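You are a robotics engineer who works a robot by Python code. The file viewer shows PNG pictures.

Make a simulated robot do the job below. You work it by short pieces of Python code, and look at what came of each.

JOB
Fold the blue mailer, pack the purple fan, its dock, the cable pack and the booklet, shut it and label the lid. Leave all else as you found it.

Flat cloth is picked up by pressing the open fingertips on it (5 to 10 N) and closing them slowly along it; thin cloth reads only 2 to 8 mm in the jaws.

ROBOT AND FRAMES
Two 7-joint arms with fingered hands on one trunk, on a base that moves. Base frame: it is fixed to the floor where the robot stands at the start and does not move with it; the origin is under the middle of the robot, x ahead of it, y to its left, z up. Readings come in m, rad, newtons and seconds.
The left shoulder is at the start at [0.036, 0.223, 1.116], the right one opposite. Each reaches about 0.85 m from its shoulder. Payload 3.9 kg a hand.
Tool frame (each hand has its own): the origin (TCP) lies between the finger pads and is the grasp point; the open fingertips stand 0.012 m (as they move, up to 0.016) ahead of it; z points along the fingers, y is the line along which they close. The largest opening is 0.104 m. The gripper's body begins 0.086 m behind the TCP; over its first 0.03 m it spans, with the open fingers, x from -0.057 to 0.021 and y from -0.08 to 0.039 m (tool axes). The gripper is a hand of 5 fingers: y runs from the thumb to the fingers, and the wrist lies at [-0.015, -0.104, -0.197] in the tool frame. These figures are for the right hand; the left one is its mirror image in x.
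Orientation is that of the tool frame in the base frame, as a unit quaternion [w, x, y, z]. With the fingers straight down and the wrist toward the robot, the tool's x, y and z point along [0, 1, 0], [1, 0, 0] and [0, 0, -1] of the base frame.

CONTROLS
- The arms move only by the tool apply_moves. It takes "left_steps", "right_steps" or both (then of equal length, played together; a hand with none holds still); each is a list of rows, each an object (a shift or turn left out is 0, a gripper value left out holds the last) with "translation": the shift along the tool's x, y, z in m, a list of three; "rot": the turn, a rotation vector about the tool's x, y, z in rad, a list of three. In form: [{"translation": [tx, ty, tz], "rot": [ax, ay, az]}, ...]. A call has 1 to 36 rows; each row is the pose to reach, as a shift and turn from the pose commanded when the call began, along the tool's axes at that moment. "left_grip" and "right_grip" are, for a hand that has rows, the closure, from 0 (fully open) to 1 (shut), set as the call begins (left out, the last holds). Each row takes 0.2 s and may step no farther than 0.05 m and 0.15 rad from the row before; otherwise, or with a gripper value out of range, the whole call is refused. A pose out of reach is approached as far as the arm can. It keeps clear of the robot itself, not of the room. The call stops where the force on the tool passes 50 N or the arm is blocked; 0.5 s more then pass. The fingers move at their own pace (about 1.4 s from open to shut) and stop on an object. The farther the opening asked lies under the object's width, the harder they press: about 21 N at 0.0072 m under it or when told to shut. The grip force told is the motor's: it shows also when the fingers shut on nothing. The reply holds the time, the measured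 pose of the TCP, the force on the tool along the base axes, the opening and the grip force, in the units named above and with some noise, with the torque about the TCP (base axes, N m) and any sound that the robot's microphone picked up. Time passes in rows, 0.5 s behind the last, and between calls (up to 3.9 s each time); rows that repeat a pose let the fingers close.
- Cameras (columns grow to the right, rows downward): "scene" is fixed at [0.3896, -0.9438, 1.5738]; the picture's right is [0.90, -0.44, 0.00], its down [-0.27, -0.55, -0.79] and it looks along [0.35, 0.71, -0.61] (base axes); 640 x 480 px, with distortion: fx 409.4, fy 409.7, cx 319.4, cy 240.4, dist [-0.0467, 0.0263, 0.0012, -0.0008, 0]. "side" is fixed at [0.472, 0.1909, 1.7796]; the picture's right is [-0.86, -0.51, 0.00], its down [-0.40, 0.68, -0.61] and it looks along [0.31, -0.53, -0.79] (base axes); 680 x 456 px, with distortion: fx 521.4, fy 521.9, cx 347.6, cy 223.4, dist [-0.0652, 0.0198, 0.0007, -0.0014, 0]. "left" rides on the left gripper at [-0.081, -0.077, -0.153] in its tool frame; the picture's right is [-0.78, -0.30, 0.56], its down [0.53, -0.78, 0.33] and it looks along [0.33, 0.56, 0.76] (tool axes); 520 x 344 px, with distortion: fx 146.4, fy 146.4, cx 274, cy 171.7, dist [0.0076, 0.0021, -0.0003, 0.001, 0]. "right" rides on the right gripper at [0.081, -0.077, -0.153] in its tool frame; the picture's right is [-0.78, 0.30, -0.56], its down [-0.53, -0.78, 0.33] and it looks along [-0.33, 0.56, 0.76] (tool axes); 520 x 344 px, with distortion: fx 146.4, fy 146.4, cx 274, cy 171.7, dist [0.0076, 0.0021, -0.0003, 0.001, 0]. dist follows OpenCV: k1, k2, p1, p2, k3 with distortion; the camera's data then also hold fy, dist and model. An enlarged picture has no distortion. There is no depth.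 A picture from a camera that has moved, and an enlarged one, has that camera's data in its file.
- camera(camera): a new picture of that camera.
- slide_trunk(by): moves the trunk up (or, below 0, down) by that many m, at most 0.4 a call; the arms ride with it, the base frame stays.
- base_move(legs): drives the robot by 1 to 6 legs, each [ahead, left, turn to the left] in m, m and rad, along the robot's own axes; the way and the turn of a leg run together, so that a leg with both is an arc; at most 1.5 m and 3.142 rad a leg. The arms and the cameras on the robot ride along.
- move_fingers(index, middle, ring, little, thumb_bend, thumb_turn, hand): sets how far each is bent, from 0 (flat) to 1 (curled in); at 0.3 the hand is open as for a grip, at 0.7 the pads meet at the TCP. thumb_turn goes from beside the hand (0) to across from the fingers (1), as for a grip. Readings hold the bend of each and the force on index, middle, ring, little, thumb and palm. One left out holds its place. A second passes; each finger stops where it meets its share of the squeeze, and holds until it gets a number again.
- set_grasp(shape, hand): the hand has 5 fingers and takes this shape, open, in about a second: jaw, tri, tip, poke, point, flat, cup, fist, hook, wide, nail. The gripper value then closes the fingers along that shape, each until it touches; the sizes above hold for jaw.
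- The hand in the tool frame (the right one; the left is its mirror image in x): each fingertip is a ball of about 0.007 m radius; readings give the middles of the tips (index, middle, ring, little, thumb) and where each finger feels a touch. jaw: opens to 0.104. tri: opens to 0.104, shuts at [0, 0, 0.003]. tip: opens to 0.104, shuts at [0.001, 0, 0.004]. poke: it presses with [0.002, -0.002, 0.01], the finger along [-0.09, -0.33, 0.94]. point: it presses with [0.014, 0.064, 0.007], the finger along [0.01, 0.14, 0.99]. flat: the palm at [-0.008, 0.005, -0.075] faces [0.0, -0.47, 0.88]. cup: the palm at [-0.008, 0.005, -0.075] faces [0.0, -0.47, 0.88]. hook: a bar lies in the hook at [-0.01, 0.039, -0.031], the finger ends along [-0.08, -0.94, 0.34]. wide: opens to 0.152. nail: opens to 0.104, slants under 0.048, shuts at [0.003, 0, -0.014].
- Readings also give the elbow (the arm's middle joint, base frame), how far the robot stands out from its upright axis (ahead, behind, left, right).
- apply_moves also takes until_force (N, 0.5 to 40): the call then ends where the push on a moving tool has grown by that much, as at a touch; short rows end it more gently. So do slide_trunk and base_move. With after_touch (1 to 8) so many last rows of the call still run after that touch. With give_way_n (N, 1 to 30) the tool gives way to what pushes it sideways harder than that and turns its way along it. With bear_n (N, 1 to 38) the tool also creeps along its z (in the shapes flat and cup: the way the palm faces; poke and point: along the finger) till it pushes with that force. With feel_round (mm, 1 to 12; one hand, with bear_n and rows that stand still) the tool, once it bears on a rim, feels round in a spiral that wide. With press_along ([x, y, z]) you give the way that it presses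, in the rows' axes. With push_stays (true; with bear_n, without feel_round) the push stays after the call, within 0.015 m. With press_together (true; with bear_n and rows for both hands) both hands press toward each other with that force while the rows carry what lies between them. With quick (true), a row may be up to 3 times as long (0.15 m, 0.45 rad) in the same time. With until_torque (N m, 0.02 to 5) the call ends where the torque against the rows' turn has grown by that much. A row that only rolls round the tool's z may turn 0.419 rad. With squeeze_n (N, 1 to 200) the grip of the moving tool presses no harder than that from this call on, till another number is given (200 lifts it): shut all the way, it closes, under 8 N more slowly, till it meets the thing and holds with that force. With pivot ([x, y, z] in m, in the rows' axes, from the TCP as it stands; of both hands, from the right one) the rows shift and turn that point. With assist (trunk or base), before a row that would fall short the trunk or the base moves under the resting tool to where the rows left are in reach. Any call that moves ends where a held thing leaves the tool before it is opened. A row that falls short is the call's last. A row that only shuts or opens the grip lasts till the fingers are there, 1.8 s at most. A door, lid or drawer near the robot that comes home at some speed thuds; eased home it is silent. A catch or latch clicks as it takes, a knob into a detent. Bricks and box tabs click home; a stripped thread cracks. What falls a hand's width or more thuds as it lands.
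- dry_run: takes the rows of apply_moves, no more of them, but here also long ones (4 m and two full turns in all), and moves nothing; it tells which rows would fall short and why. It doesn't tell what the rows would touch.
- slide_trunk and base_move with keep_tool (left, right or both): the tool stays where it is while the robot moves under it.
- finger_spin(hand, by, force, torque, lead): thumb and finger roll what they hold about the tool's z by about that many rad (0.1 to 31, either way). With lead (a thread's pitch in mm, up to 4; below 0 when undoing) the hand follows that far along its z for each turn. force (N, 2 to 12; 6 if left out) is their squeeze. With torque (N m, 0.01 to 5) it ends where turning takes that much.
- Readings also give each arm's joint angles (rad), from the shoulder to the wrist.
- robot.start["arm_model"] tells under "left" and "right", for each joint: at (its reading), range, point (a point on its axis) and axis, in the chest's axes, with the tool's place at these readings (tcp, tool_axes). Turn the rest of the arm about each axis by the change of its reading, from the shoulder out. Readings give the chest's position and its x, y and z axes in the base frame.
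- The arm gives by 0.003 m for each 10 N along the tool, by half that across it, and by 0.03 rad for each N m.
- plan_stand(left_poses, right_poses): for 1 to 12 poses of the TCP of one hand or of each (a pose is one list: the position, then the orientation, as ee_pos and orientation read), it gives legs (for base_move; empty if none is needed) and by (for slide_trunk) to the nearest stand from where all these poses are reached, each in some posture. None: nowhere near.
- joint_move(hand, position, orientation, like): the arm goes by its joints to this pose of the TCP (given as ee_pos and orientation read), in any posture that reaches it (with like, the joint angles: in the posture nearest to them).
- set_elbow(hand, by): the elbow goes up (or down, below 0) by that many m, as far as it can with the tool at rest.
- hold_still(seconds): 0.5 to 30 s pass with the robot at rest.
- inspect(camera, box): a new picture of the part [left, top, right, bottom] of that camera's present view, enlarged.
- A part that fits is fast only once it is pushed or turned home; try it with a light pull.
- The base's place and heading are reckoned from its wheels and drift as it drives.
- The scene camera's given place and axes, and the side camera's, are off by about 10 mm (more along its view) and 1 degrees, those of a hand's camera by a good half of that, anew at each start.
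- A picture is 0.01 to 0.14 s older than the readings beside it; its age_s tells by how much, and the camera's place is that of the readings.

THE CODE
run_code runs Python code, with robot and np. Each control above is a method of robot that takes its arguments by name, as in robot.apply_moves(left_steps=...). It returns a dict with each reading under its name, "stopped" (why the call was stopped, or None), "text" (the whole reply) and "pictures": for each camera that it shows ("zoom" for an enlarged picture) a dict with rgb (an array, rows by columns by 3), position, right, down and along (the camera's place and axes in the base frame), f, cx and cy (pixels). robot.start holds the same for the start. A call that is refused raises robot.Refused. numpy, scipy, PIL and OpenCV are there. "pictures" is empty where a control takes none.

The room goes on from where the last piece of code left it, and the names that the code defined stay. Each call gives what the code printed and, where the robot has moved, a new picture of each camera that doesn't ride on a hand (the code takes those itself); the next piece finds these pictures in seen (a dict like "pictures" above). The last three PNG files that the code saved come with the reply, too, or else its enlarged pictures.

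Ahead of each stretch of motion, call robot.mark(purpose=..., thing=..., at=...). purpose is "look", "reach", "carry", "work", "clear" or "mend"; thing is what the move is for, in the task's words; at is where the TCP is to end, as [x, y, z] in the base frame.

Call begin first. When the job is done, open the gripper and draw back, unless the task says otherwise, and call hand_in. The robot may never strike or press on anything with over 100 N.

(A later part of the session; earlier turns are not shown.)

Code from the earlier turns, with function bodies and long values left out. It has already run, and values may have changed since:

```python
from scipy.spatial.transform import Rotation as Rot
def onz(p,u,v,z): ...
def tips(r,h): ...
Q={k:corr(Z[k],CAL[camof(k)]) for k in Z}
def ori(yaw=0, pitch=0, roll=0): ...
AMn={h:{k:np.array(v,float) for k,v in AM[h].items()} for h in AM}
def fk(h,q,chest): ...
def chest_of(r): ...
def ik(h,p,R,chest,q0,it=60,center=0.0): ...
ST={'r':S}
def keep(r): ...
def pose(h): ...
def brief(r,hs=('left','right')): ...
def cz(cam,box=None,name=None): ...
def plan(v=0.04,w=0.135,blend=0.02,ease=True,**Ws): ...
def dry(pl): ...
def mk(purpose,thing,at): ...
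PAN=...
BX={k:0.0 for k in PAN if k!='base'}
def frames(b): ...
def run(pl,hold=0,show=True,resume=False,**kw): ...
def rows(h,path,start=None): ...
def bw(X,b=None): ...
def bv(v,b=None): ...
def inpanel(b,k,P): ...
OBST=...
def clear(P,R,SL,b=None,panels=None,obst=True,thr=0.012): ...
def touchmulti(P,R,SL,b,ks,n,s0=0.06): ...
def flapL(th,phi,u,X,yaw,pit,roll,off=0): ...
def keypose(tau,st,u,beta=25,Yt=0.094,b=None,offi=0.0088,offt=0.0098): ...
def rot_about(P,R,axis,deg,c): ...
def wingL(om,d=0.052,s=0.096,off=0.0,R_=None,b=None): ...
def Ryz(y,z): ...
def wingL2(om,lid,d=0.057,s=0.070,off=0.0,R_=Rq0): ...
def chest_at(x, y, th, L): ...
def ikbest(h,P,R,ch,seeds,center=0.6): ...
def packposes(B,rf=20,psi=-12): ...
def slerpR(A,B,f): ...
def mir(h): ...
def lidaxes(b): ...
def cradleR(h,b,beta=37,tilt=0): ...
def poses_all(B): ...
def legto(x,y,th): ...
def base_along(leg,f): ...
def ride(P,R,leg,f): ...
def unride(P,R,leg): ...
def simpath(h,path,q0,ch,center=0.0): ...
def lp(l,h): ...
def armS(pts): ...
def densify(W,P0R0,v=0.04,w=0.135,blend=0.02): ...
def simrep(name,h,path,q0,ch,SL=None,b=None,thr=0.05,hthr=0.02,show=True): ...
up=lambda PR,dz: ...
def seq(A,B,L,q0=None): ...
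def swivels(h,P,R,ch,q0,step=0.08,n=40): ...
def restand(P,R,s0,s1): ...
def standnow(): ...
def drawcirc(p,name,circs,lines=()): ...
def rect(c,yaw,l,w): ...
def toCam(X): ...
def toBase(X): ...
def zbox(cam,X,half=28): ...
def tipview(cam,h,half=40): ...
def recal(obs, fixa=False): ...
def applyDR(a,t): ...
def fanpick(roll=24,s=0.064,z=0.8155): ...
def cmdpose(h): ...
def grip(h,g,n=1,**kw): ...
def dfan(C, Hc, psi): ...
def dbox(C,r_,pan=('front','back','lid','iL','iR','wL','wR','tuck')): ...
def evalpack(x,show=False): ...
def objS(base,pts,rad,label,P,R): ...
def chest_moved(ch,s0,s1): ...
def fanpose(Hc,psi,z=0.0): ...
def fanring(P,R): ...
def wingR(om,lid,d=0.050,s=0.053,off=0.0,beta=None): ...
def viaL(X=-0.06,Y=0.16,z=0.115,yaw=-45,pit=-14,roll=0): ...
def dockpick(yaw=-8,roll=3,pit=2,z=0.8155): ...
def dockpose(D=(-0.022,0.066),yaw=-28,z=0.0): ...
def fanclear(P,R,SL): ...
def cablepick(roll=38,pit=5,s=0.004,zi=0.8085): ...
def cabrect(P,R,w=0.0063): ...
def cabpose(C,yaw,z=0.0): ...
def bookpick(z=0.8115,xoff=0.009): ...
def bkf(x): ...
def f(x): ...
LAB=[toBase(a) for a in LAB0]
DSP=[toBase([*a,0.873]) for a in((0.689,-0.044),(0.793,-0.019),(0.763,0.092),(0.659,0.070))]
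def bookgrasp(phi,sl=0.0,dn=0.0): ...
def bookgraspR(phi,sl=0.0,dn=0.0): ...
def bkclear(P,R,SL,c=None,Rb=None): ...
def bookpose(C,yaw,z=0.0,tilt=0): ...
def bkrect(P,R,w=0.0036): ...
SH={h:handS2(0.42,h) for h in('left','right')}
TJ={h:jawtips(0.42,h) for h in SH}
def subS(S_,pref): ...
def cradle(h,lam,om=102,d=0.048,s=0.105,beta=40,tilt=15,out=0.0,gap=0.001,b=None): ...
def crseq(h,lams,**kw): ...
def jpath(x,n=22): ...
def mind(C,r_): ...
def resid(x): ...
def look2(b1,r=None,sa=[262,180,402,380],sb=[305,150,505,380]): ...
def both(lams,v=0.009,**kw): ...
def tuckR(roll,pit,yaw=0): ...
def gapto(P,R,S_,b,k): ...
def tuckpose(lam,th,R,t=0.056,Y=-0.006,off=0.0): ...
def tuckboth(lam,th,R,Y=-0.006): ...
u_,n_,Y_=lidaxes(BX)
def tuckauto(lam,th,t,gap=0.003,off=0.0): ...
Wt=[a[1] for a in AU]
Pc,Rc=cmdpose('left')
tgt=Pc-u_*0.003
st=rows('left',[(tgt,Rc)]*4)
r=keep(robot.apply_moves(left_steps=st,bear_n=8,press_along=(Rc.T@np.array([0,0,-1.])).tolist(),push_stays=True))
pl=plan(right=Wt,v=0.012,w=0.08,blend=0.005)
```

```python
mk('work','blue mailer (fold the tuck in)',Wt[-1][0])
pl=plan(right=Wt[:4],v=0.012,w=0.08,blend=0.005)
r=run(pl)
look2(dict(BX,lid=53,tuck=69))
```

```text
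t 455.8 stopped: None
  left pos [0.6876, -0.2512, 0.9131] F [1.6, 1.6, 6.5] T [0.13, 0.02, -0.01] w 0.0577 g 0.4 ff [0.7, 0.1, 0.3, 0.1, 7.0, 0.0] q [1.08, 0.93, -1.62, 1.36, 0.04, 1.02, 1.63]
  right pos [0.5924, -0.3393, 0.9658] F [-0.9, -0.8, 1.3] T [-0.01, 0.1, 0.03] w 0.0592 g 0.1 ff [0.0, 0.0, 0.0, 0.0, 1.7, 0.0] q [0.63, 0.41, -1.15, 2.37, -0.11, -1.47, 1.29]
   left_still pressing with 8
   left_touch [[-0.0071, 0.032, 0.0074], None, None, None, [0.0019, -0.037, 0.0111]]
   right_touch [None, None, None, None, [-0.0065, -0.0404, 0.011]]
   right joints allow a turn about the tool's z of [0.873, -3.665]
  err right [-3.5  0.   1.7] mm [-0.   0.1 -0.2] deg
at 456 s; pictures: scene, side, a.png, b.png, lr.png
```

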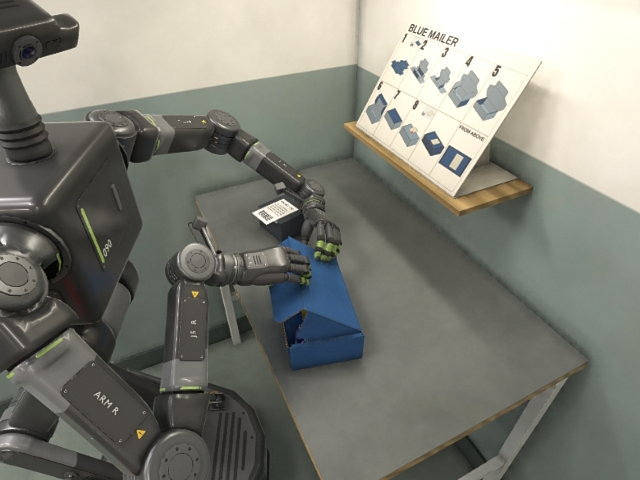

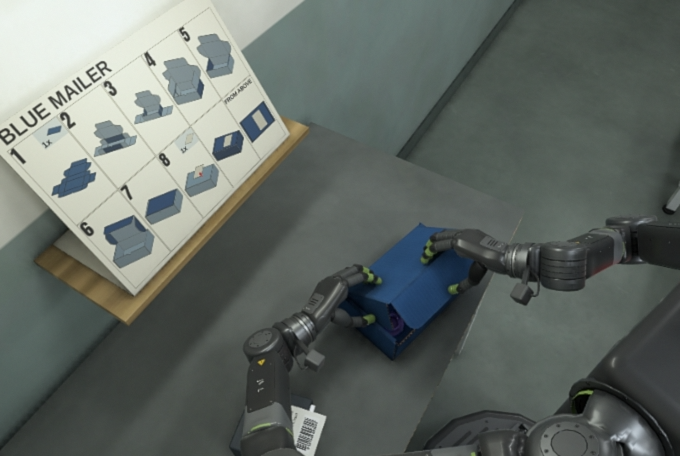

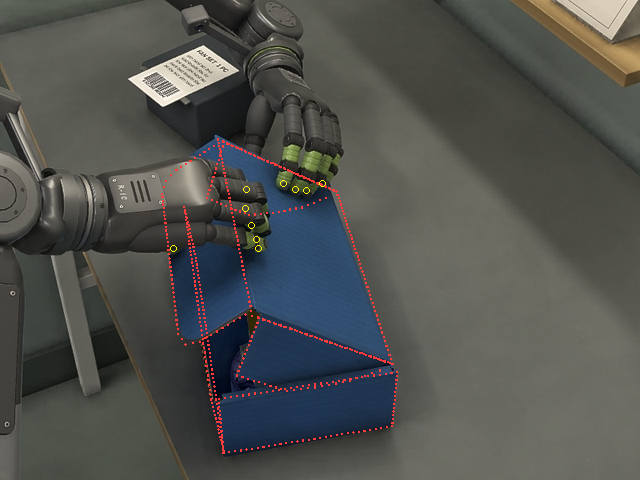

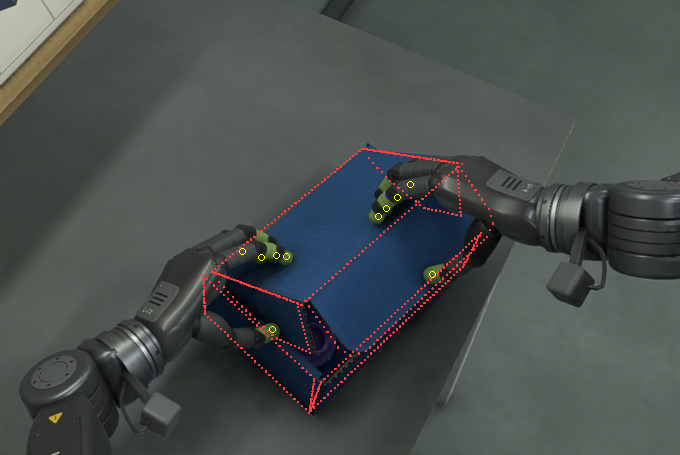

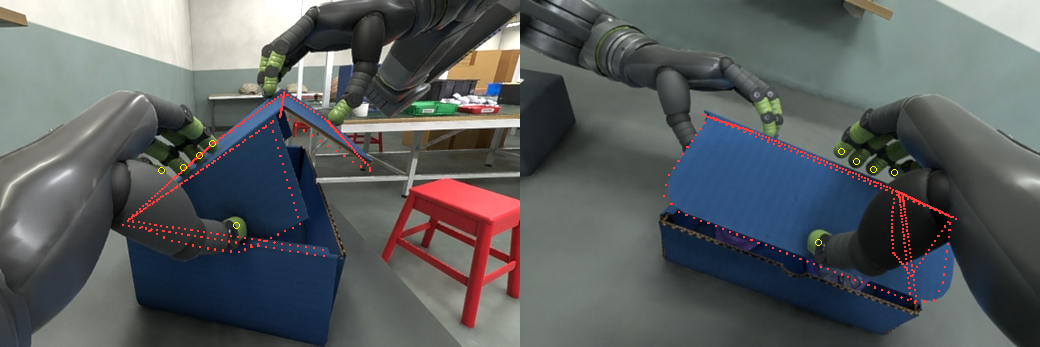

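```python
pl=plan(right=Wt[4:],v=0.012,w=0.08,blend=0.005)
r=run(pl)
look2(dict(BX,lid=54,tuck=103))
print((inpanel(dict(BX,lid=54,tuck=103),'tuck',tips(r,'right')[4])*1000).round(1),(inpanel(dict(BX,lid=54,tuck=103),'lid',tips(r,'right')[:4])*1000).round(1))
```

```text
t 457.6 stopped: None
  left pos [0.6881, -0.2515, 0.9112] F [1.6, 1.8, 8.2] T [0.18, 0.06, -0.05] w 0.0563 g 1.0 ff [0.5, 0.0, 0.3, 0.0, 7.8, 0.0] q [1.08, 0.93, -1.62, 1.36, 0.04, 1.02, 1.62]
  right pos [0.6199, -0.3454, 0.942] F [-3.1, 0.2, 2.6] T [-0.02, 0.13, 0.01] w 0.0646 g 0.1 ff [0.1, 0.1, 0.1, 0.0, 3.7, 0.1] q [0.64, 0.43, -1.16, 2.25, -0.1, -1.35, 1.31]
   left_still pressing with 8
   left_touch [[-0.0065, 0.032, 0.008], None, None, None, [0.001, -0.0353, 0.0111]]
   right_touch [None, None, None, None, [-0.0009, -0.0345, 0.0076]]
   right joints allow a turn about the tool's z of [1.047, -3.84]
  err right [-0.8  0.5  2.5] mm [-0.3  0.1  0.1] deg
[[50.8 -5.5 -9.7]] [[110.1   0.1 -14.9]
 [104.4 -15.7 -11.9]
 [102.6 -33.3 -11.8]
 [106.7 -50.6 -16.8]]
at 458 s; pictures: scene, side, a.png, b.png, lr.png
```

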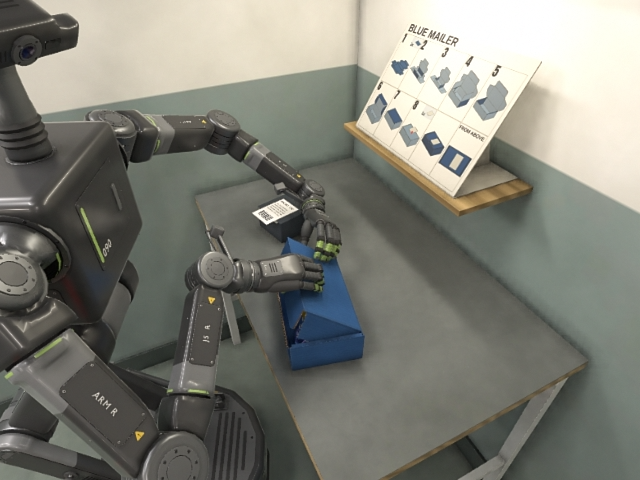

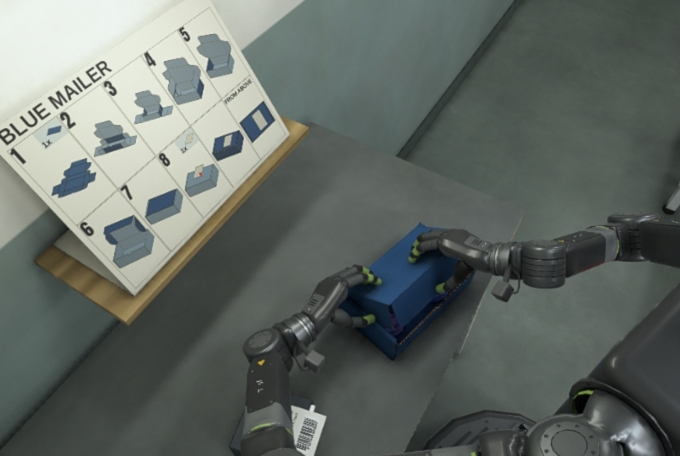

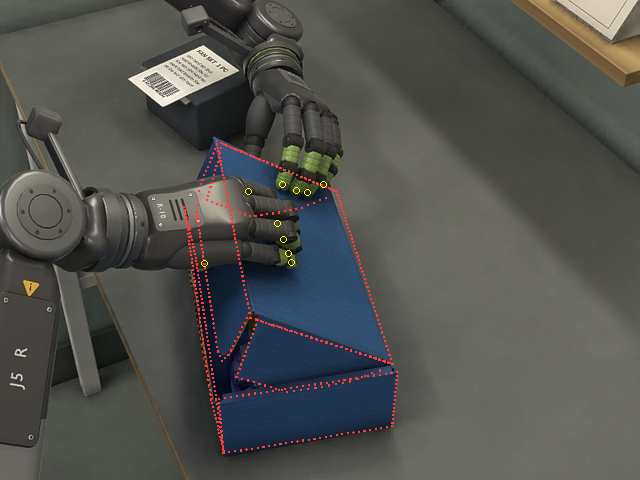

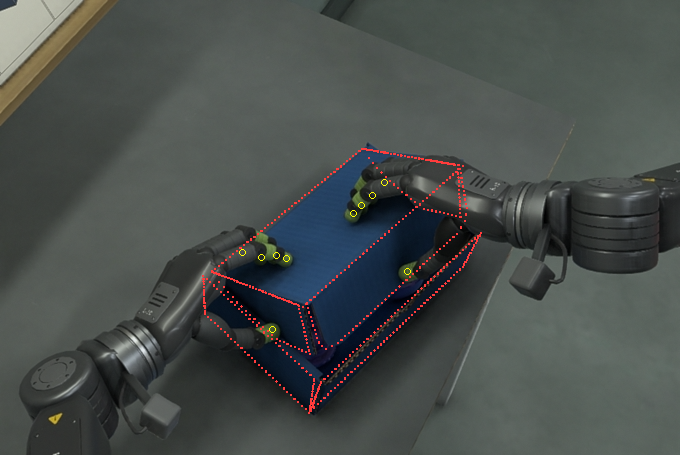

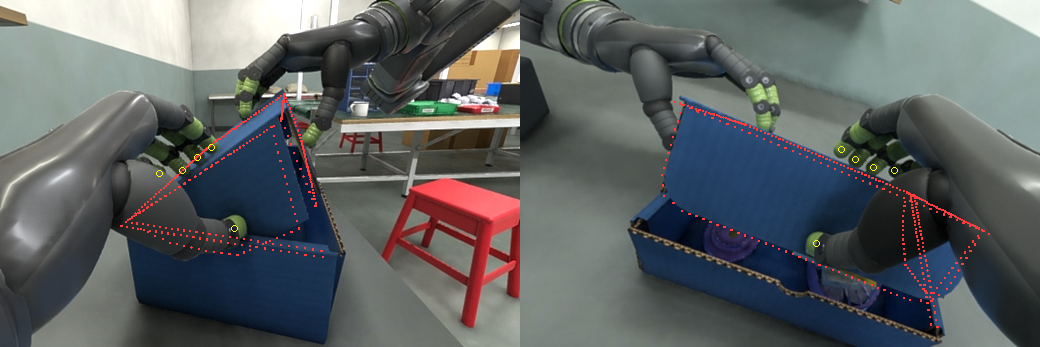

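```python
BX.update(lid=54,tuck=103)
Q['r2']=cz('right',[150,170,350,300],'r2.png')
Q['b2']=cz('side',[380,255,480,365],'b2.png')
R=pose('right')[1]
for lam in (54,58,62,64,67,70,73):
  for th in (100,104):
    bb=dict(BX,lid=lam,tuck=th);F=frames(bb)
    tipb=inpanel(bb,'base',(F['tuck']@np.array([0.072,0,0,1]))[:3])[0];hb=inpanel(bb,'base',F['tuck'][:3,3])[0]
    t,(P,R_)=tuckboth(lam,th,tuckR(20,24))
    print(lam,th,'tip',(tipb*1000).round(0),'hinge',(hb*1000).round(0),'t',round(t,3),P.round(3),'thumb',(inpanel(bb,'base',P+R_@np.array(TJ['right'][4]))[0]*1000).round(0),clear(P,R_,SH['right'],bb,panels=['front'],thr=0.03))
print(inpanel(BX,'base',(frames(BX)['front']@np.array([0.077,0,0,1]))[:3]))
print(np.degrees(Rot.from_matrix(R@tuckR(20,24).T).as_rotvec()))
```

```text
54 100 tip [-77.   0.  99.] hinge [-46.   0. 164.] t 0.053 [ 0.616 -0.345  0.94 ] thumb [-77.  -6. 120.] []
54 104 tip [-72.   0.  97.] hinge [-46.   0. 164.] t 0.053 [ 0.619 -0.345  0.938] thumb [-74.  -6. 118.] []
58 100 tip [-78.   0.  88.] hinge [-52.   0. 156.] t 0.049 [ 0.615 -0.344  0.933] thumb [-79.  -6. 113.] [('front', 'thumb', 28)]
58 104 tip [-73.   0.  87.] hinge [-52.   0. 156.] t 0.049 [ 0.618 -0.345  0.932] thumb [-76.  -6. 112.] [('front', 'thumb', 26)]
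62 100 tip [-78.   0.  78.] hinge [-57.   0. 146.] t 0.045 [ 0.614 -0.344  0.926] thumb [-79.  -6. 106.] [('front', 'thumb', 20)]
62 104 tip [-73.   0.  76.] hinge [-57.   0. 146.] t 0.045 [ 0.617 -0.345  0.925] thumb [-77.  -6. 105.] [('front', 'thumb', 20)]
64 100 tip [-78.   0.  72.] hinge [-59.   0. 142.] t 0.044 [ 0.613 -0.344  0.922] thumb [-80.  -6. 102.] [('front', 'thumb', 16)]
64 104 tip [-73.   0.  71.] hinge [-59.   0. 142.] t 0.044 [ 0.616 -0.345  0.92 ] thumb [-77.  -6. 100.] [('front', 'thumb', 15)]
67 100 tip [-78.   0.  64.] hinge [-63.   0. 135.] t 0.041 [ 0.613 -0.344  0.916] thumb [-80.  -6.  96.] [('front', 'thumb', 11)]
67 104 tip [-73.   0.  63.] hinge [-63.   0. 135.] t 0.04 [ 0.616 -0.345  0.916] thumb [-78.  -6.  96.] [('front', 'thumb', 11)]
70 100 tip [-77.   0.  56.] hinge [-65.   0. 127.] t 0.037 [ 0.613 -0.344  0.912] thumb [-81.  -6.  92.] [('front', 'thumb', 6)]
70 104 tip [-72.   0.  56.] hinge [-65.   0. 127.] t 0.037 [ 0.615 -0.344  0.911] thumb [-78.  -6.  91.] [('front', 'thumb', 6)]
73 100 tip [-75.   0.  48.] hinge [-68.   0. 120.] t 0.034 [ 0.613 -0.344  0.907] thumb [-81.  -6.  87.] [('front', 'thumb', 1)]
73 104 tip [-70.   0.  48.] hinge [-68.   0. 120.] t 0.034 [ 0.615 -0.344  0.906] thumb [-78.  -6.  86.] [('front', 'thumb', 2)]
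[[-0.0842  0.      0.0767]]
[-0.0928  1.0971  0.0503]
at 458 s; pictures: r2.png, b2.png
```

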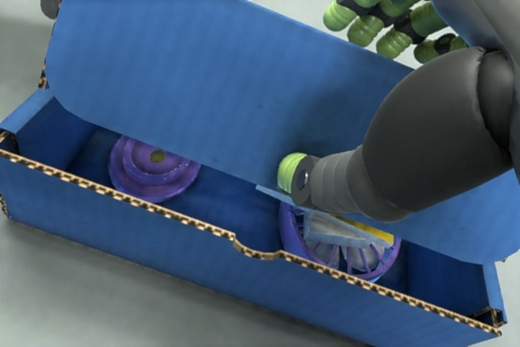

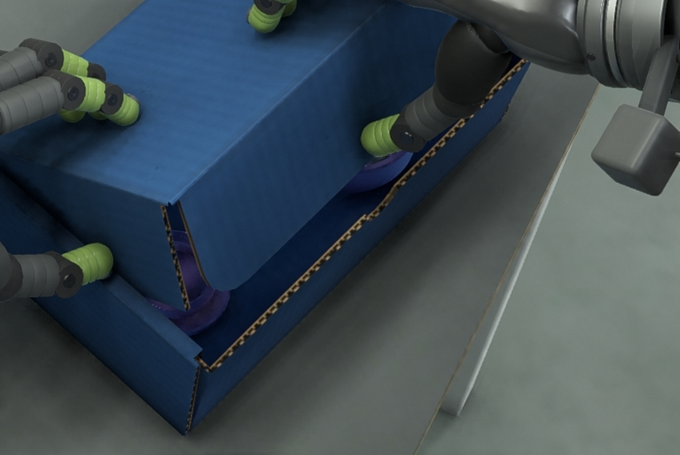

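```python
for (u,v),z in (((385,192),0.012),((210,325),0.004),((225,300),0.004)):
    print(inpanel(BX,'base',onz(Q['b2'],u,v,0.8018+z)).round(3))
R=tuckR(20,23.5)
W=[tuckboth(l,t,R)[1] for l,t in ((59,105),(63,105),(68,105))]
pl=plan(right=W,v=0.008,w=0.08,blend=0.004)
mk('work','blue mailer (lead the tuck inside the front wall)',W[-1][0])
r=run(pl,until_force=10)
look2(dict(BX,lid=68,tuck=102))
print((inpanel(dict(BX,lid=68,tuck=102),'tuck',tips(r,'right')[4])*1000).round(1),(inpanel(dict(BX,lid=68,tuck=102),'lid',tips(r,'right')[:4])*1000).round(1))
```

```text
[[-0.067 -0.043  0.012]]
[[-0.053  0.074  0.004]]
[[-0.049  0.059  0.004]]
t 459.4 stopped: None
  left pos [0.6866, -0.2518, 0.9125] F [1.0, 1.1, 10.5] T [0.25, 0.09, -0.04] w 0.0581 g 0.0 ff [0.1, 0.0, 0.0, 0.0, 10.9, 0.1] q [1.08, 0.93, -1.62, 1.36, 0.04, 1.02, 1.63]
  right pos [0.6146, -0.3432, 0.9176] F [-3.5, -0.2, 6.2] T [-0.22, -0.2, 0.01] w 0.0642 g 0.1 ff [0.1, 2.9, 3.8, 0.0, 3.7, 0.0] q [0.59, 0.46, -1.2, 2.22, -0.19, -1.28, 1.35]
   left_still pressing with 8
   left_touch [None, None, None, None, [0.003, -0.0367, 0.0111]]
   right_touch [None, [-0.015, 0.0368, 0.0097], [-0.0287, 0.0352, 0.0037], None, [-0.0014, -0.0348, 0.0066]]
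   right joints allow a turn about the tool's z of [1.047, -3.84]
  err right [-1.7  1.5  3.5] mm [-0.3 -0.6  0.2] deg
[[ 38.5  -6.  -10.3]] [[100.2   0.9 -16.9]
 [ 94.8 -14.4 -13. ]
 [ 93.8 -31.5 -11.7]
 [ 96.4 -49.8 -17.8]]
at 459 s; pictures: scene, side, a.png, b.png, lr.png
```

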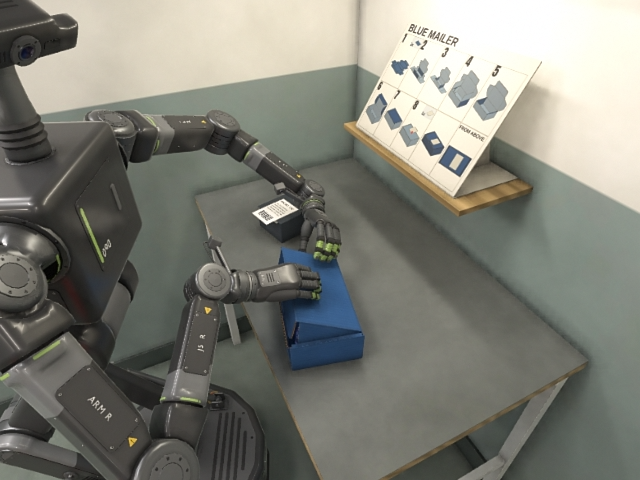

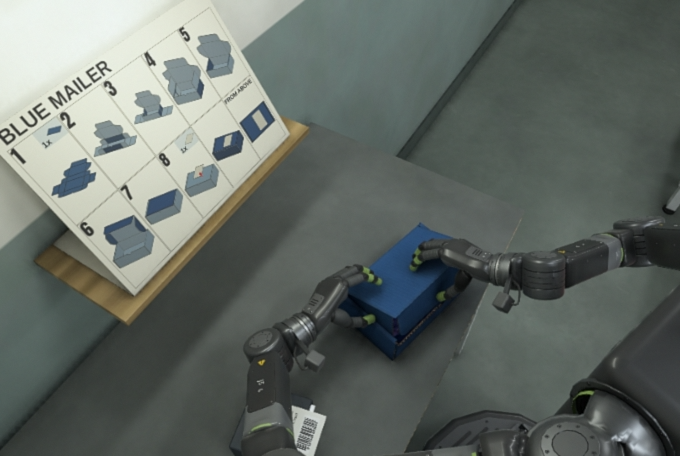

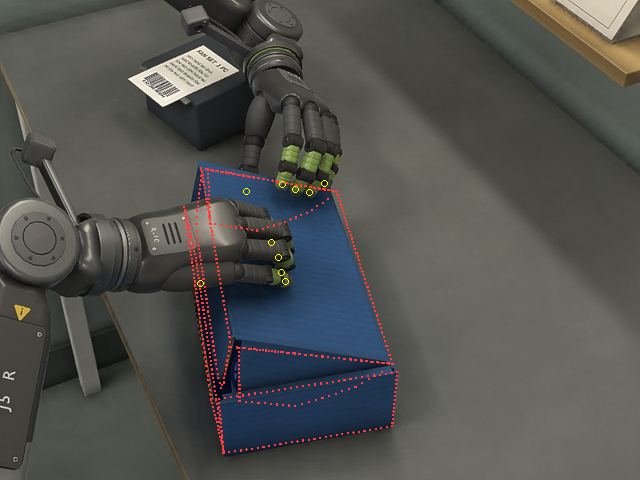

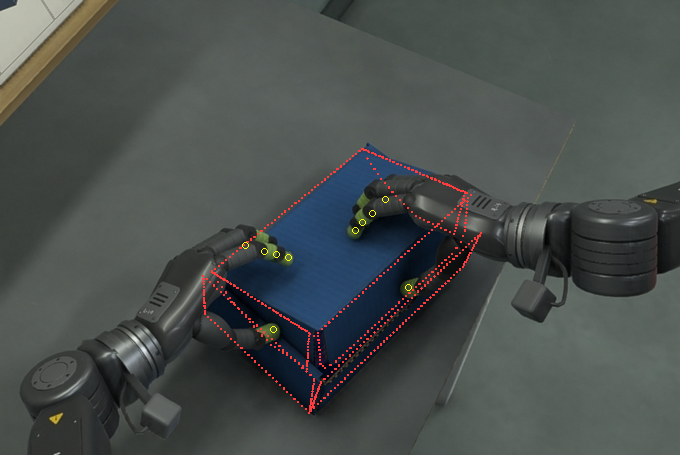

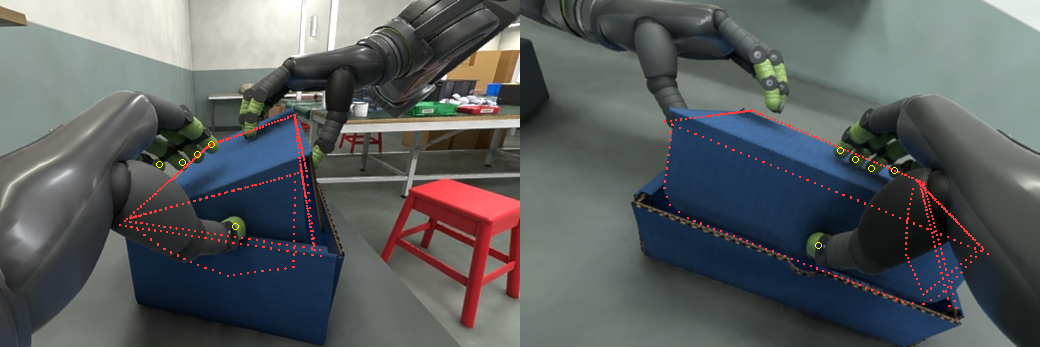

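```python
Q['r2']=cz('right',[100,150,330,310],'r2.png')
Q['b2']=cz('side',[380,255,480,365],'b2.png')
Q['a2']=cz('scene',[270,290,330,370],'a2.png')
```

```text
at 459 s; pictures: r2.png, b2.png, a2.png
```

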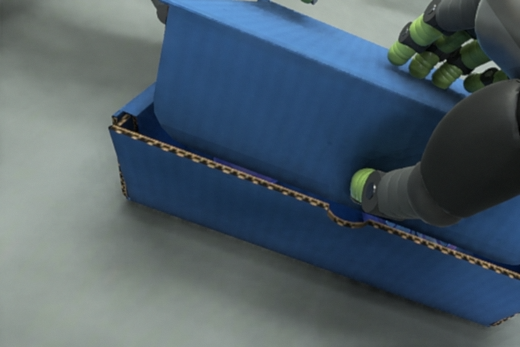

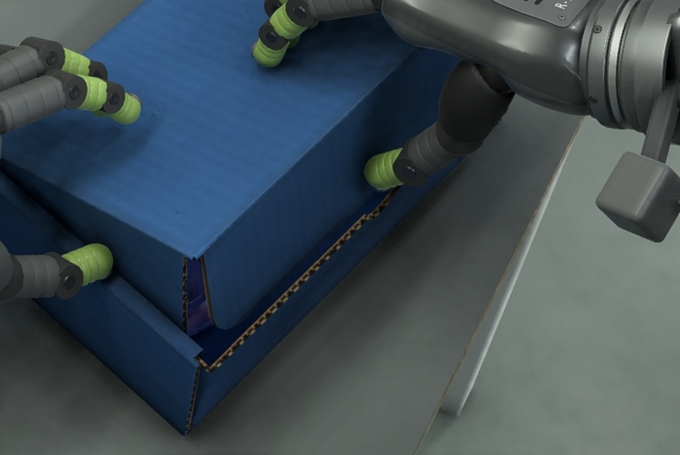

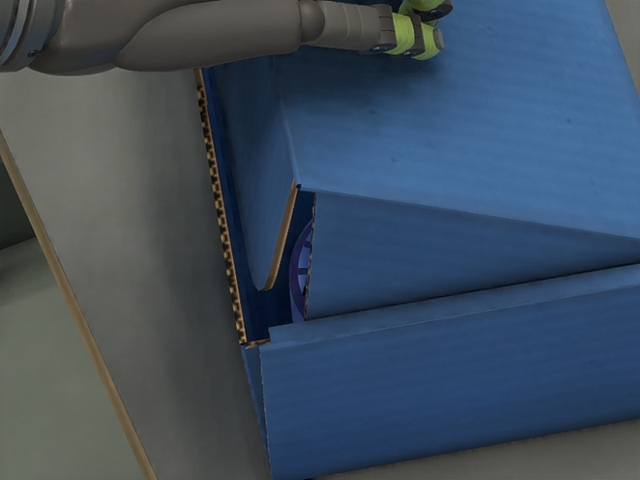

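```python
print(OBST)
print((inpanel(BX,'base',tips(ST['r'],'right'))*1000).round(1))
```

```text
{'disp': (array([0.7207, 0.0341, 0.835 ]), np.float64(15.247519685442793), [0.054, 0.058, 0.038]), 'label': (array([0.6909, 0.0255, 0.876 ]), np.float64(15.247519685442793), [0.057, 0.038, 0.001]), 'table': (array([ 0.8245, -0.1877,  0.785 ]), np.float64(1.2475196854427926), [0.316, 0.53, 0.0145]), 'shelf': (array([ 1.0444, -0.1809,  1.077 ]), np.float64(1.2475196854427926), [0.105, 0.248, 0.012]), 'board': (array([ 1.0594, -0.1806,  1.21  ]), np.float64(1.2475196854427926), [0.09, 0.24, 0.13]), 'wallx': (array([1.2451, 0.0215, 1.    ]), np.float64(1.2475196854427926), [0.1, 2, 1]), 'wally': (array([0.4855, 0.4551, 1.    ]), np.float64(1.2475196854427926), [2, 0.1, 1])}
[[-11.    0.9 129.9]
 [ -7.4 -14.4 124.3]
 [ -6.9 -31.5 122.7]
 [ -7.1 -49.8 129.4]
 [-79.8  -6.   95.7]]
at 459 s; pictures: none, as the robot has not moved
```

```python
Pc,Rc=cmdpose('right')
P1=Pc+bv([-0.023,0,0.001])
# the rest of the way, for the check only
P2=P1+bv([-0.004,0,-0.033])
ch=chest_of(ST['r'])
simrep('close','right',densify([(P1,Rc),(P2,Rc)],pose('right'),v=0.008),ST['r']['right_joint angles'],ch,SH['right'],None)
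print(clear(P2,Rc,SH['right'],dict(BX,lid=90,tuck=90),panels=['front','lid'],thr=0.03))
mk('work','blue mailer (shut the lid)',P1)
pl={'right':[(Pc+(P1-Pc)*f,Rc) for f in (0.15,0.4,0.7,0.9,1)]}
r=run(pl,until_force=12)
look2(dict(BX,lid=72,tuck=96))
print((inpanel(BX,'base',tips(ST['r'],'right'))*1000).round(1))
```

```text
close 7 err 0.000 margin 0.26 j4 wd 0.31-0.32 q [ 0.5  0.5 -1.3  2.2 -0.3 -1.2  1.4] el [ 0.25 -0.63  0.94] {}
[('front', 'thumb', 11), ('lid', 'f2', 1)]
t 461.0 stopped: None
  left pos [0.687, -0.2542, 0.9159] F [-2.5, -1.6, 9.0] T [0.14, 0.2, 0.05] w 0.0659 g 0.0 ff [0.0, 0.0, 0.1, 0.0, 9.3, 0.0] q [1.09, 0.94, -1.62, 1.38, 0.04, 1.01, 1.63]
  right pos [0.5941, -0.3388, 0.9168] F [3.9, 0.8, 2.8] T [-0.11, -0.12, 0.07] w 0.0586 g 0.0 ff [0.0, 2.5, 2.4, 0.1, 0.0, 0.1] q [0.55, 0.46, -1.22, 2.28, -0.23, -1.31, 1.35]
   left_still pressing with 8
   left_touch [None, None, None, None, [0.0066, -0.0409, 0.0113]]
   right_touch [None, [-0.0151, 0.037, 0.0111], [-0.03, 0.0356, 0.0074], None, None]
   right joints allow a turn about the tool's z of [1.047, -3.665]
  err right [-0.1  0.1  2. ] mm [-0.3 -0.1  0. ] deg
[[ -31.9   -0.1  129. ]
 [ -30.   -15.8  122.8]
 [ -28.5  -33.1  122.4]
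 [ -28.   -50.8  128.4]
 [-100.1   -5.9   97.2]]
at 461 s; pictures: scene, side, a.png, b.png, lr.png
```

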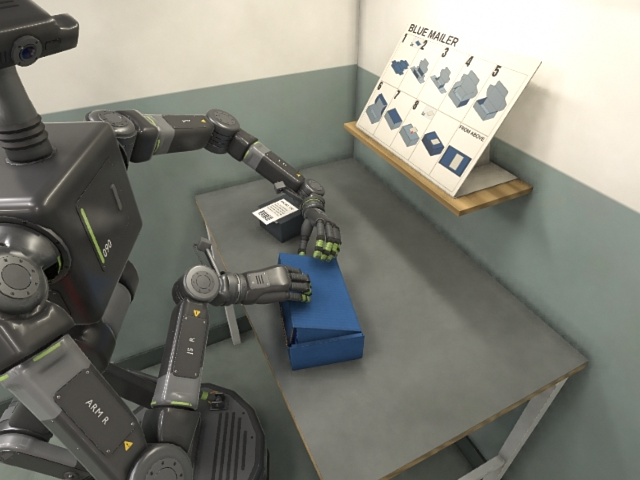

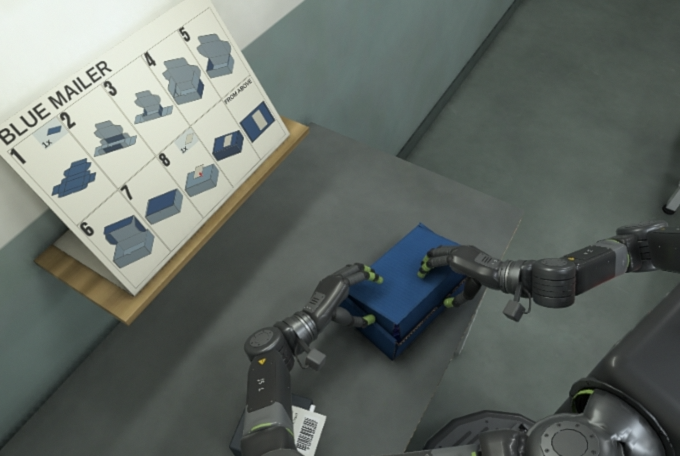

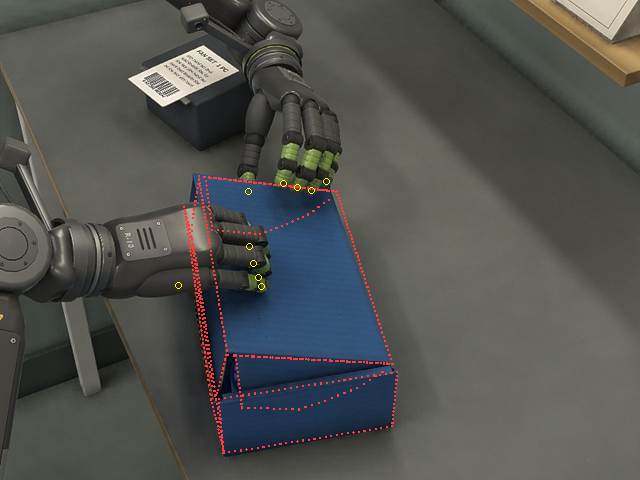

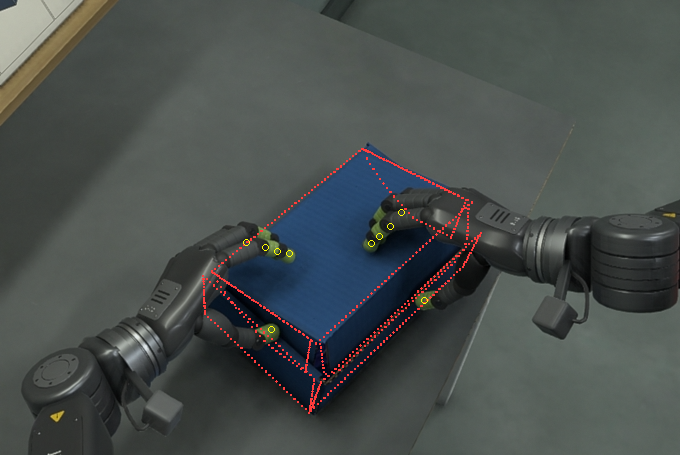

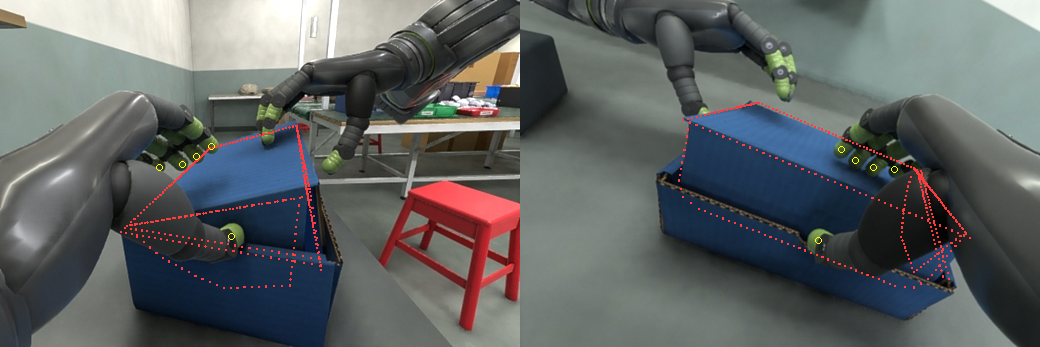

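```python
BX.update(lid=71.5,tuck=96)
Q['s1']=cz('scene',[245,185,325,245],'s1.png')
Q['s2']=cz('side',[150,95,290,205],'s2.png')
print(np.round(LAB,4))
print(DSP)
```

```text
[[ 0.7384  0.0746  0.876 ]
 [ 0.7583  0.0011  0.876 ]
 [ 0.648  -0.0285  0.876 ]
 [ 0.6284  0.0451  0.876 ]]
[array([ 0.6872, -0.0366,  0.873 ]), array([ 0.7907, -0.0094,  0.873 ]), array([0.7582, 0.1009, 0.873 ]), array([0.6547, 0.0767, 0.873 ])]
at 461 s; pictures: s1.png, s2.png
```

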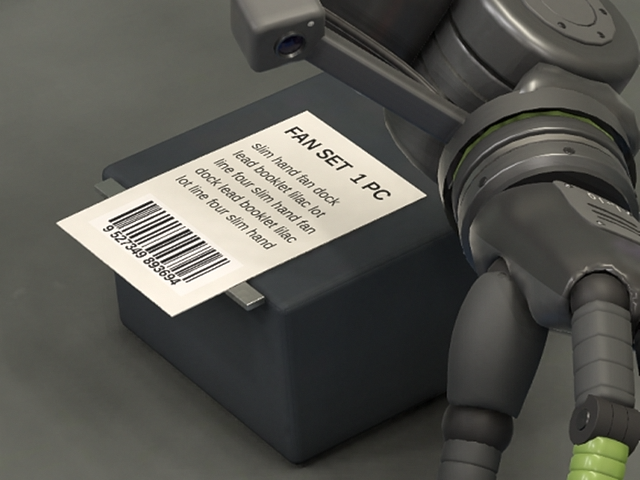

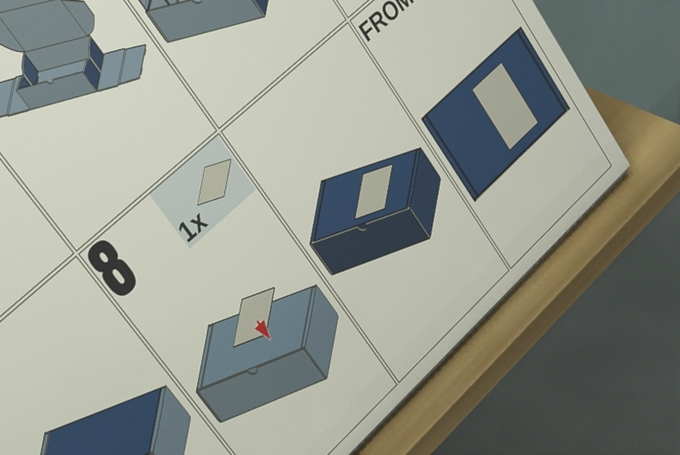

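```python
LABa=np.array(LAB);Lc=LABa.mean(0);axL=(LABa[0]+LABa[1]-LABa[2]-LABa[3]);axL/=np.linalg.norm(axL);yL=np.degrees(np.arctan2(axL[1],axL[0]));print(Lc,yL)
y0=BX['yaw']
G=(Lc-axL*0.042,ori(yL,70,0))
PLc=(bw([-0.040,0,0.100]),ori(y0,74,0))
lo,hi=AMn['left']['range'].T;print(np.c_[lo,hi].T)
ch=chest_of(ST['r']);print(ch[0],chest_at(0.232,-0.2406,-20.7,0.08)[0])
q_now=np.array(ST['r']['left_joint angles'])
print(fk('left',q_now,ch)[2].round(3))
rng=np.random.default_rng(0)
def sols(h,P,R,ch,n=24):
    lo,hi=AMn[h]['range'].T;out=[]
    for i in range(n):
        q,e=ik(h,P,R,ch,lo+(hi-lo)*rng.uniform(0.15,0.85,7),it=60,center=0.15)
        if e<0.001:
            pts=fk(h,q,ch)[2];m=np.minimum(q-lo,hi-q).min()
            if not any(np.abs(q-o[0]).max()<0.5 for o in out): out.append((q,m,pts[3],pts[5],np.linalg.norm(pts[5]-pts[1])))
    return out
for st in ((0.11,-0.22,-10),(0.08,-0.20,-20.7),(0.06,-0.25,0)):
    c=chest_at(*st,0.08);print('stand',st)
    for nm,(P,R) in (('G',G),('PL',PLc)):
        for q,m,e,w,wd in sols('left',P,R,c): print('  ',nm,q.round(2),'m %.2f'%m,'el',e.round(2),'wr',w.round(2),'wd %.2f'%wd)
```

```text
[0.6933 0.0231 0.876 ] 15.021750886520119
[[-1.1519 -0.4014 -2.5656  0.0349 -2.8623 -2.0071 -3.002 ]
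 [ 2.9671  2.5656  2.5656  2.5133  2.8623  2.0071  3.002 ]]
[ 0.212  -0.227   1.2037] [ 0.2148 -0.2341  1.2001]
[[ 0.304 -0.095  1.203]
 [ 0.329 -0.03   1.203]
 [ 0.405  0.026  1.174]
 [ 0.59   0.14   1.1  ]
 [ 0.658  0.09   1.049]
 [ 0.775 -0.048  0.95 ]
 [ 0.76  -0.101  0.947]]
stand (0.11, -0.22, -10)
   G [ 0.21  0.74 -0.89  1.71  1.78  1.33 -1.17] m 0.67 el [0.26 0.19 0.95] wr [ 0.44 -0.03  0.85] wd 0.44
   G [-0.12 -0.09  0.15  1.71  0.63  0.43 -0.74] m 0.31 el [ 0.13 -0.02  0.87] wr [ 0.44 -0.03  0.85] wd 0.44
   G [-0.07  0.4  -0.34  1.71 -1.72 -0.89  1.96] m 0.80 el [0.18 0.12 0.89] wr [ 0.44 -0.03  0.85] wd 0.44
   G [-0.13  0.16 -0.09  1.71  1.14  0.64 -1.08] m 0.56 el [0.15 0.05 0.88] wr [ 0.44 -0.03  0.85] wd 0.44
   G [ 0.4   0.82 -1.17  1.71 -1.24 -1.49  2.02] m 0.51 el [0.3  0.2  0.98] wr [ 0.44 -0.03  0.85] wd 0.44
   G [-0.08 -0.26  0.32  1.71  0.05  0.36 -0.27] m 0.14 el [ 0.14 -0.08  0.88] wr [ 0.44 -0.03  0.85] wd 0.44
   G [-0.02 -0.4   0.48  1.71  2.66 -0.4  -2.98] m 0.00 el [ 0.15 -0.12  0.89] wr [ 0.44 -0.03  0.85] wd 0.44
   PL [ 0.54  0.21 -1.29  1.45 -1.5  -1.18  1.9 ] m 0.61 el [0.34 0.02 0.92] wr [ 0.41 -0.27  0.86] wd 0.50
   PL [ 0.07 -0.18 -0.51  1.45  0.68  0.57 -0.91] m 0.23 el [ 0.18 -0.07  0.88] wr [ 0.41 -0.27  0.86] wd 0.50
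   PL [ 0.25  0.05 -0.85  1.45  1.23  0.83 -1.18] m 0.45 el [ 0.25 -0.02  0.88] wr [ 0.41 -0.27  0.86] wd 0.50
stand (0.08, -0.2, -20.7)
   G [-0.17  0.3  -0.1   1.74 -1.78 -0.84  1.96] m 0.71 el [0.17 0.11 0.89] wr [ 0.44 -0.03  0.85] wd 0.44
   G [ 0.18  0.86 -0.9   1.74 -1.25 -1.52  2.  ] m 0.49 el [0.3  0.21 0.98] wr [ 0.44 -0.03  0.85] wd 0.44
   G [-0.12 -0.14  0.32  1.74  0.63  0.43 -0.75] m 0.27 el [ 0.13 -0.02  0.87] wr [ 0.44 -0.03  0.85] wd 0.44
   G [-0.18  0.16  0.04  1.74  1.2   0.69 -1.12] m 0.56 el [0.15 0.07 0.88] wr [ 0.44 -0.03  0.85] wd 0.44
   G [ 1.3  -0.4   2.51  1.74  1.18 -1.6  -2.51] m 0.00 el [ 0.41 -0.21  1.09] wr [ 0.44 -0.03  0.85] wd 0.44
   G [ 0.03  0.75 -0.65  1.74  1.77  1.35 -1.18] m 0.65 el [0.27 0.2  0.95] wr [ 0.44 -0.03  0.85] wd 0.44
   PL [ 0.36  0.21 -0.93  1.46  1.48  1.04 -1.25] m 0.61 el [0.31 0.01 0.9 ] wr [ 0.41 -0.27  0.86] wd 0.50
   PL [ 0.42  0.25 -1.03  1.46 -1.58 -1.12  1.88] m 0.65 el [0.32 0.02 0.9 ] wr [ 0.41 -0.27  0.86] wd 0.50
   PL [ 0.09 -0.15 -0.37  1.46  0.74  0.6  -0.96] m 0.25 el [ 0.19 -0.06  0.88] wr [ 0.41 -0.27  0.86] wd 0.50
stand (0.06, -0.25, 0)
   G [ 0.64  0.65 -1.27  1.44 -1.21 -1.27  2.12] m 0.74 el [0.24 0.16 0.98] wr [ 0.44 -0.03  0.85] wd 0.50
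   G [ 0.31  0.47 -0.69  1.44 -1.57 -0.92  2.05] m 0.87 el [0.18 0.11 0.92] wr [ 0.44 -0.03  0.85] wd 0.50
   G [ 0.57  0.63 -1.16  1.44  1.87  1.21 -1.04] m 0.79 el [0.23 0.15 0.97] wr [ 0.44 -0.03  0.85] wd 0.50
   G [ 0.14 -0.09  0.09  1.44  0.41  0.38 -0.53] m 0.32 el [ 0.13 -0.05  0.88] wr [ 0.44 -0.03  0.85] wd 0.50
   G [ 0.21  0.32 -0.43  1.44  1.35  0.73 -1.06] m 0.72 el [0.15 0.07 0.89] wr [ 0.44 -0.03  0.85] wd 0.50
   G [ 0.17 -0.23  0.27  1.44 -0.18  0.36 -0.08] m 0.17 el [ 0.14 -0.09  0.88] wr [ 0.44 -0.03  0.85] wd 0.50
   G [ 0.24 -0.4   0.52  1.44  2.34 -0.46 -2.78] m 0.00 el [ 0.16 -0.14  0.9 ] wr [ 0.44 -0.03  0.85] wd 0.50
   PL [ 0.53  0.05 -1.11  1.24 -1.73 -0.87  2.1 ] m 0.46 el [ 0.24 -0.03  0.91] wr [ 0.41 -0.27  0.86] wd 0.54
   PL [ 0.31 -0.11 -0.71  1.23  0.88  0.6  -0.86] m 0.29 el [ 0.18 -0.08  0.89] wr [ 0.41 -0.27  0.86] wd 0.54
   PL [ 0.67  0.1  -1.35  1.23  1.64  1.04 -1.05] m 0.51 el [ 0.28 -0.01  0.94] wr [ 0.41 -0.27  0.86] wd 0.54
   PL [ 0.21 -0.26 -0.46  1.23  0.37  0.49 -0.56] m 0.14 el [ 0.15 -0.12  0.89] wr [ 0.41 -0.27  0.86] wd 0.54
at 461 s; pictures: none, as the robot has not moved
```

```python
SN=(0.12,-0.22,-12)
s_now=standnow()
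hov=(G[0]-axL*0.06+np.array([0,0.02,0.11]),G[1])
hov0=restand(*hov,SN,s_now);print(hov0[0])
P,R=pose('left')
print('angle',np.degrees(Rot.from_matrix(hov0[1]@R.T).magnitude()),Rot.from_matrix(hov0[1]@R.T).as_rotvec())
W1=(P+bv([0,0.012,0.012]),R);W2=(P+bv([0,0.03,0.06]),slerpR(R,hov0[1],0.08))
ch=chest_of(ST['r'])
for mid in (None,(0.72,-0.14,1.02,0.45),(0.70,-0.12,1.04,0.5)):
    WL=[W1,W2]+([(np.array(mid[:3]),slerpR(R,hov0[1],mid[3]))] if mid else [])+[hov0]
    path=densify(WL,(P,R))
    qh=simrep(str(mid),'left',path[1:],q_now,ch,SH['left'],BX,thr=0.06,hthr=0.03)
    o=simpath('left',path,q_now,ch)
print(np.array([a[0] for a in o]).round(2))
print(np.array([np.r_[a[2][3],a[2][5]] for a in o]).round(2))
```

```text
[ 0.7372 -0.0783  0.986 ]
angle 119.90338747477061 [ 0.1687 -0.8248  1.9159]
  None 15 err 0.000 margin 0.17 j4 wd 0.28-0.45 q [ 0.2  1.  -1.   2.2  1.9  1.6 -1.4] el [0.47 0.2  1.02] {'wally': ('upper', 36)}
  (0.72, -0.14, 1.02, 0.45) 15 err 0.000 margin 0.14 j4 wd 0.27-0.45 q [ 0.5  1.1 -1.4  2.2  2.   1.8 -1.3] el [0.51 0.2  1.05] {'wally': ('upper', 26)}
  (0.7, -0.12, 1.04, 0.5) 15 err 0.000 margin 0.08 j4 wd 0.26-0.45 q [ 0.7  1.1 -1.6  2.2  2.1  1.8 -1.3] el [0.53 0.19 1.07] {'wally': ('upper', 17)}
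[[ 1.13  1.06 -1.61  1.52  0.04  0.91  1.65]
 [ 1.14  1.19 -1.57  1.69  0.07  0.75  1.63]
 [ 1.1   1.3  -1.53  1.82  0.14  0.61  1.53]
 [ 1.03  1.4  -1.47  1.94  0.27  0.49  1.37]
 [ 0.94  1.5  -1.39  2.05  0.52  0.38  1.09]
 [ 0.86  1.58 -1.34  2.15  0.94  0.34  0.64]
 [ 0.86  1.65 -1.37  2.24  1.39  0.37  0.15]
 [ 0.87  1.7  -1.42  2.32  1.73  0.46 -0.22]
 [ 0.85  1.7  -1.46  2.38  1.95  0.61 -0.51]
 [ 0.82  1.65 -1.49  2.41  2.06  0.8  -0.71]
 [ 0.79  1.58 -1.53  2.43  2.11  1.   -0.86]
 [ 0.76  1.49 -1.55  2.43  2.13  1.19 -0.98]
 [ 0.74  1.39 -1.57  2.41  2.13  1.38 -1.08]
 [ 0.71  1.28 -1.58  2.36  2.11  1.56 -1.17]
 [ 0.69  1.18 -1.57  2.3   2.08  1.71 -1.24]
 [ 0.68  1.08 -1.56  2.22  2.06  1.84 -1.31]]
[[ 0.58  0.17  1.12  0.76 -0.03  0.99]
 [ 0.55  0.2   1.14  0.74 -0.    1.02]
 [ 0.53  0.23  1.15  0.71  0.01  1.04]
 [ 0.5   0.25  1.16  0.68  0.03  1.05]
 [ 0.48  0.26  1.18  0.65  0.04  1.06]
 [ 0.46  0.27  1.19  0.62  0.05  1.07]
 [ 0.44  0.28  1.21  0.6   0.06  1.07]
 [ 0.43  0.28  1.22  0.57  0.06  1.08]
 [ 0.43  0.28  1.22  0.55  0.05  1.07]
 [ 0.44  0.28  1.21  0.54  0.03  1.06]
 [ 0.46  0.27  1.19  0.53  0.02  1.04]
 [ 0.47  0.26  1.17  0.52 -0.    1.03]
 [ 0.49  0.25  1.14  0.51 -0.02  1.01]
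 [ 0.51  0.23  1.12  0.51 -0.04  0.99]
 [ 0.52  0.21  1.09  0.51 -0.07  0.97]
 [ 0.53  0.19  1.07  0.52 -0.09  0.96]]
at 461 s; pictures: none, as the robot has not moved
```

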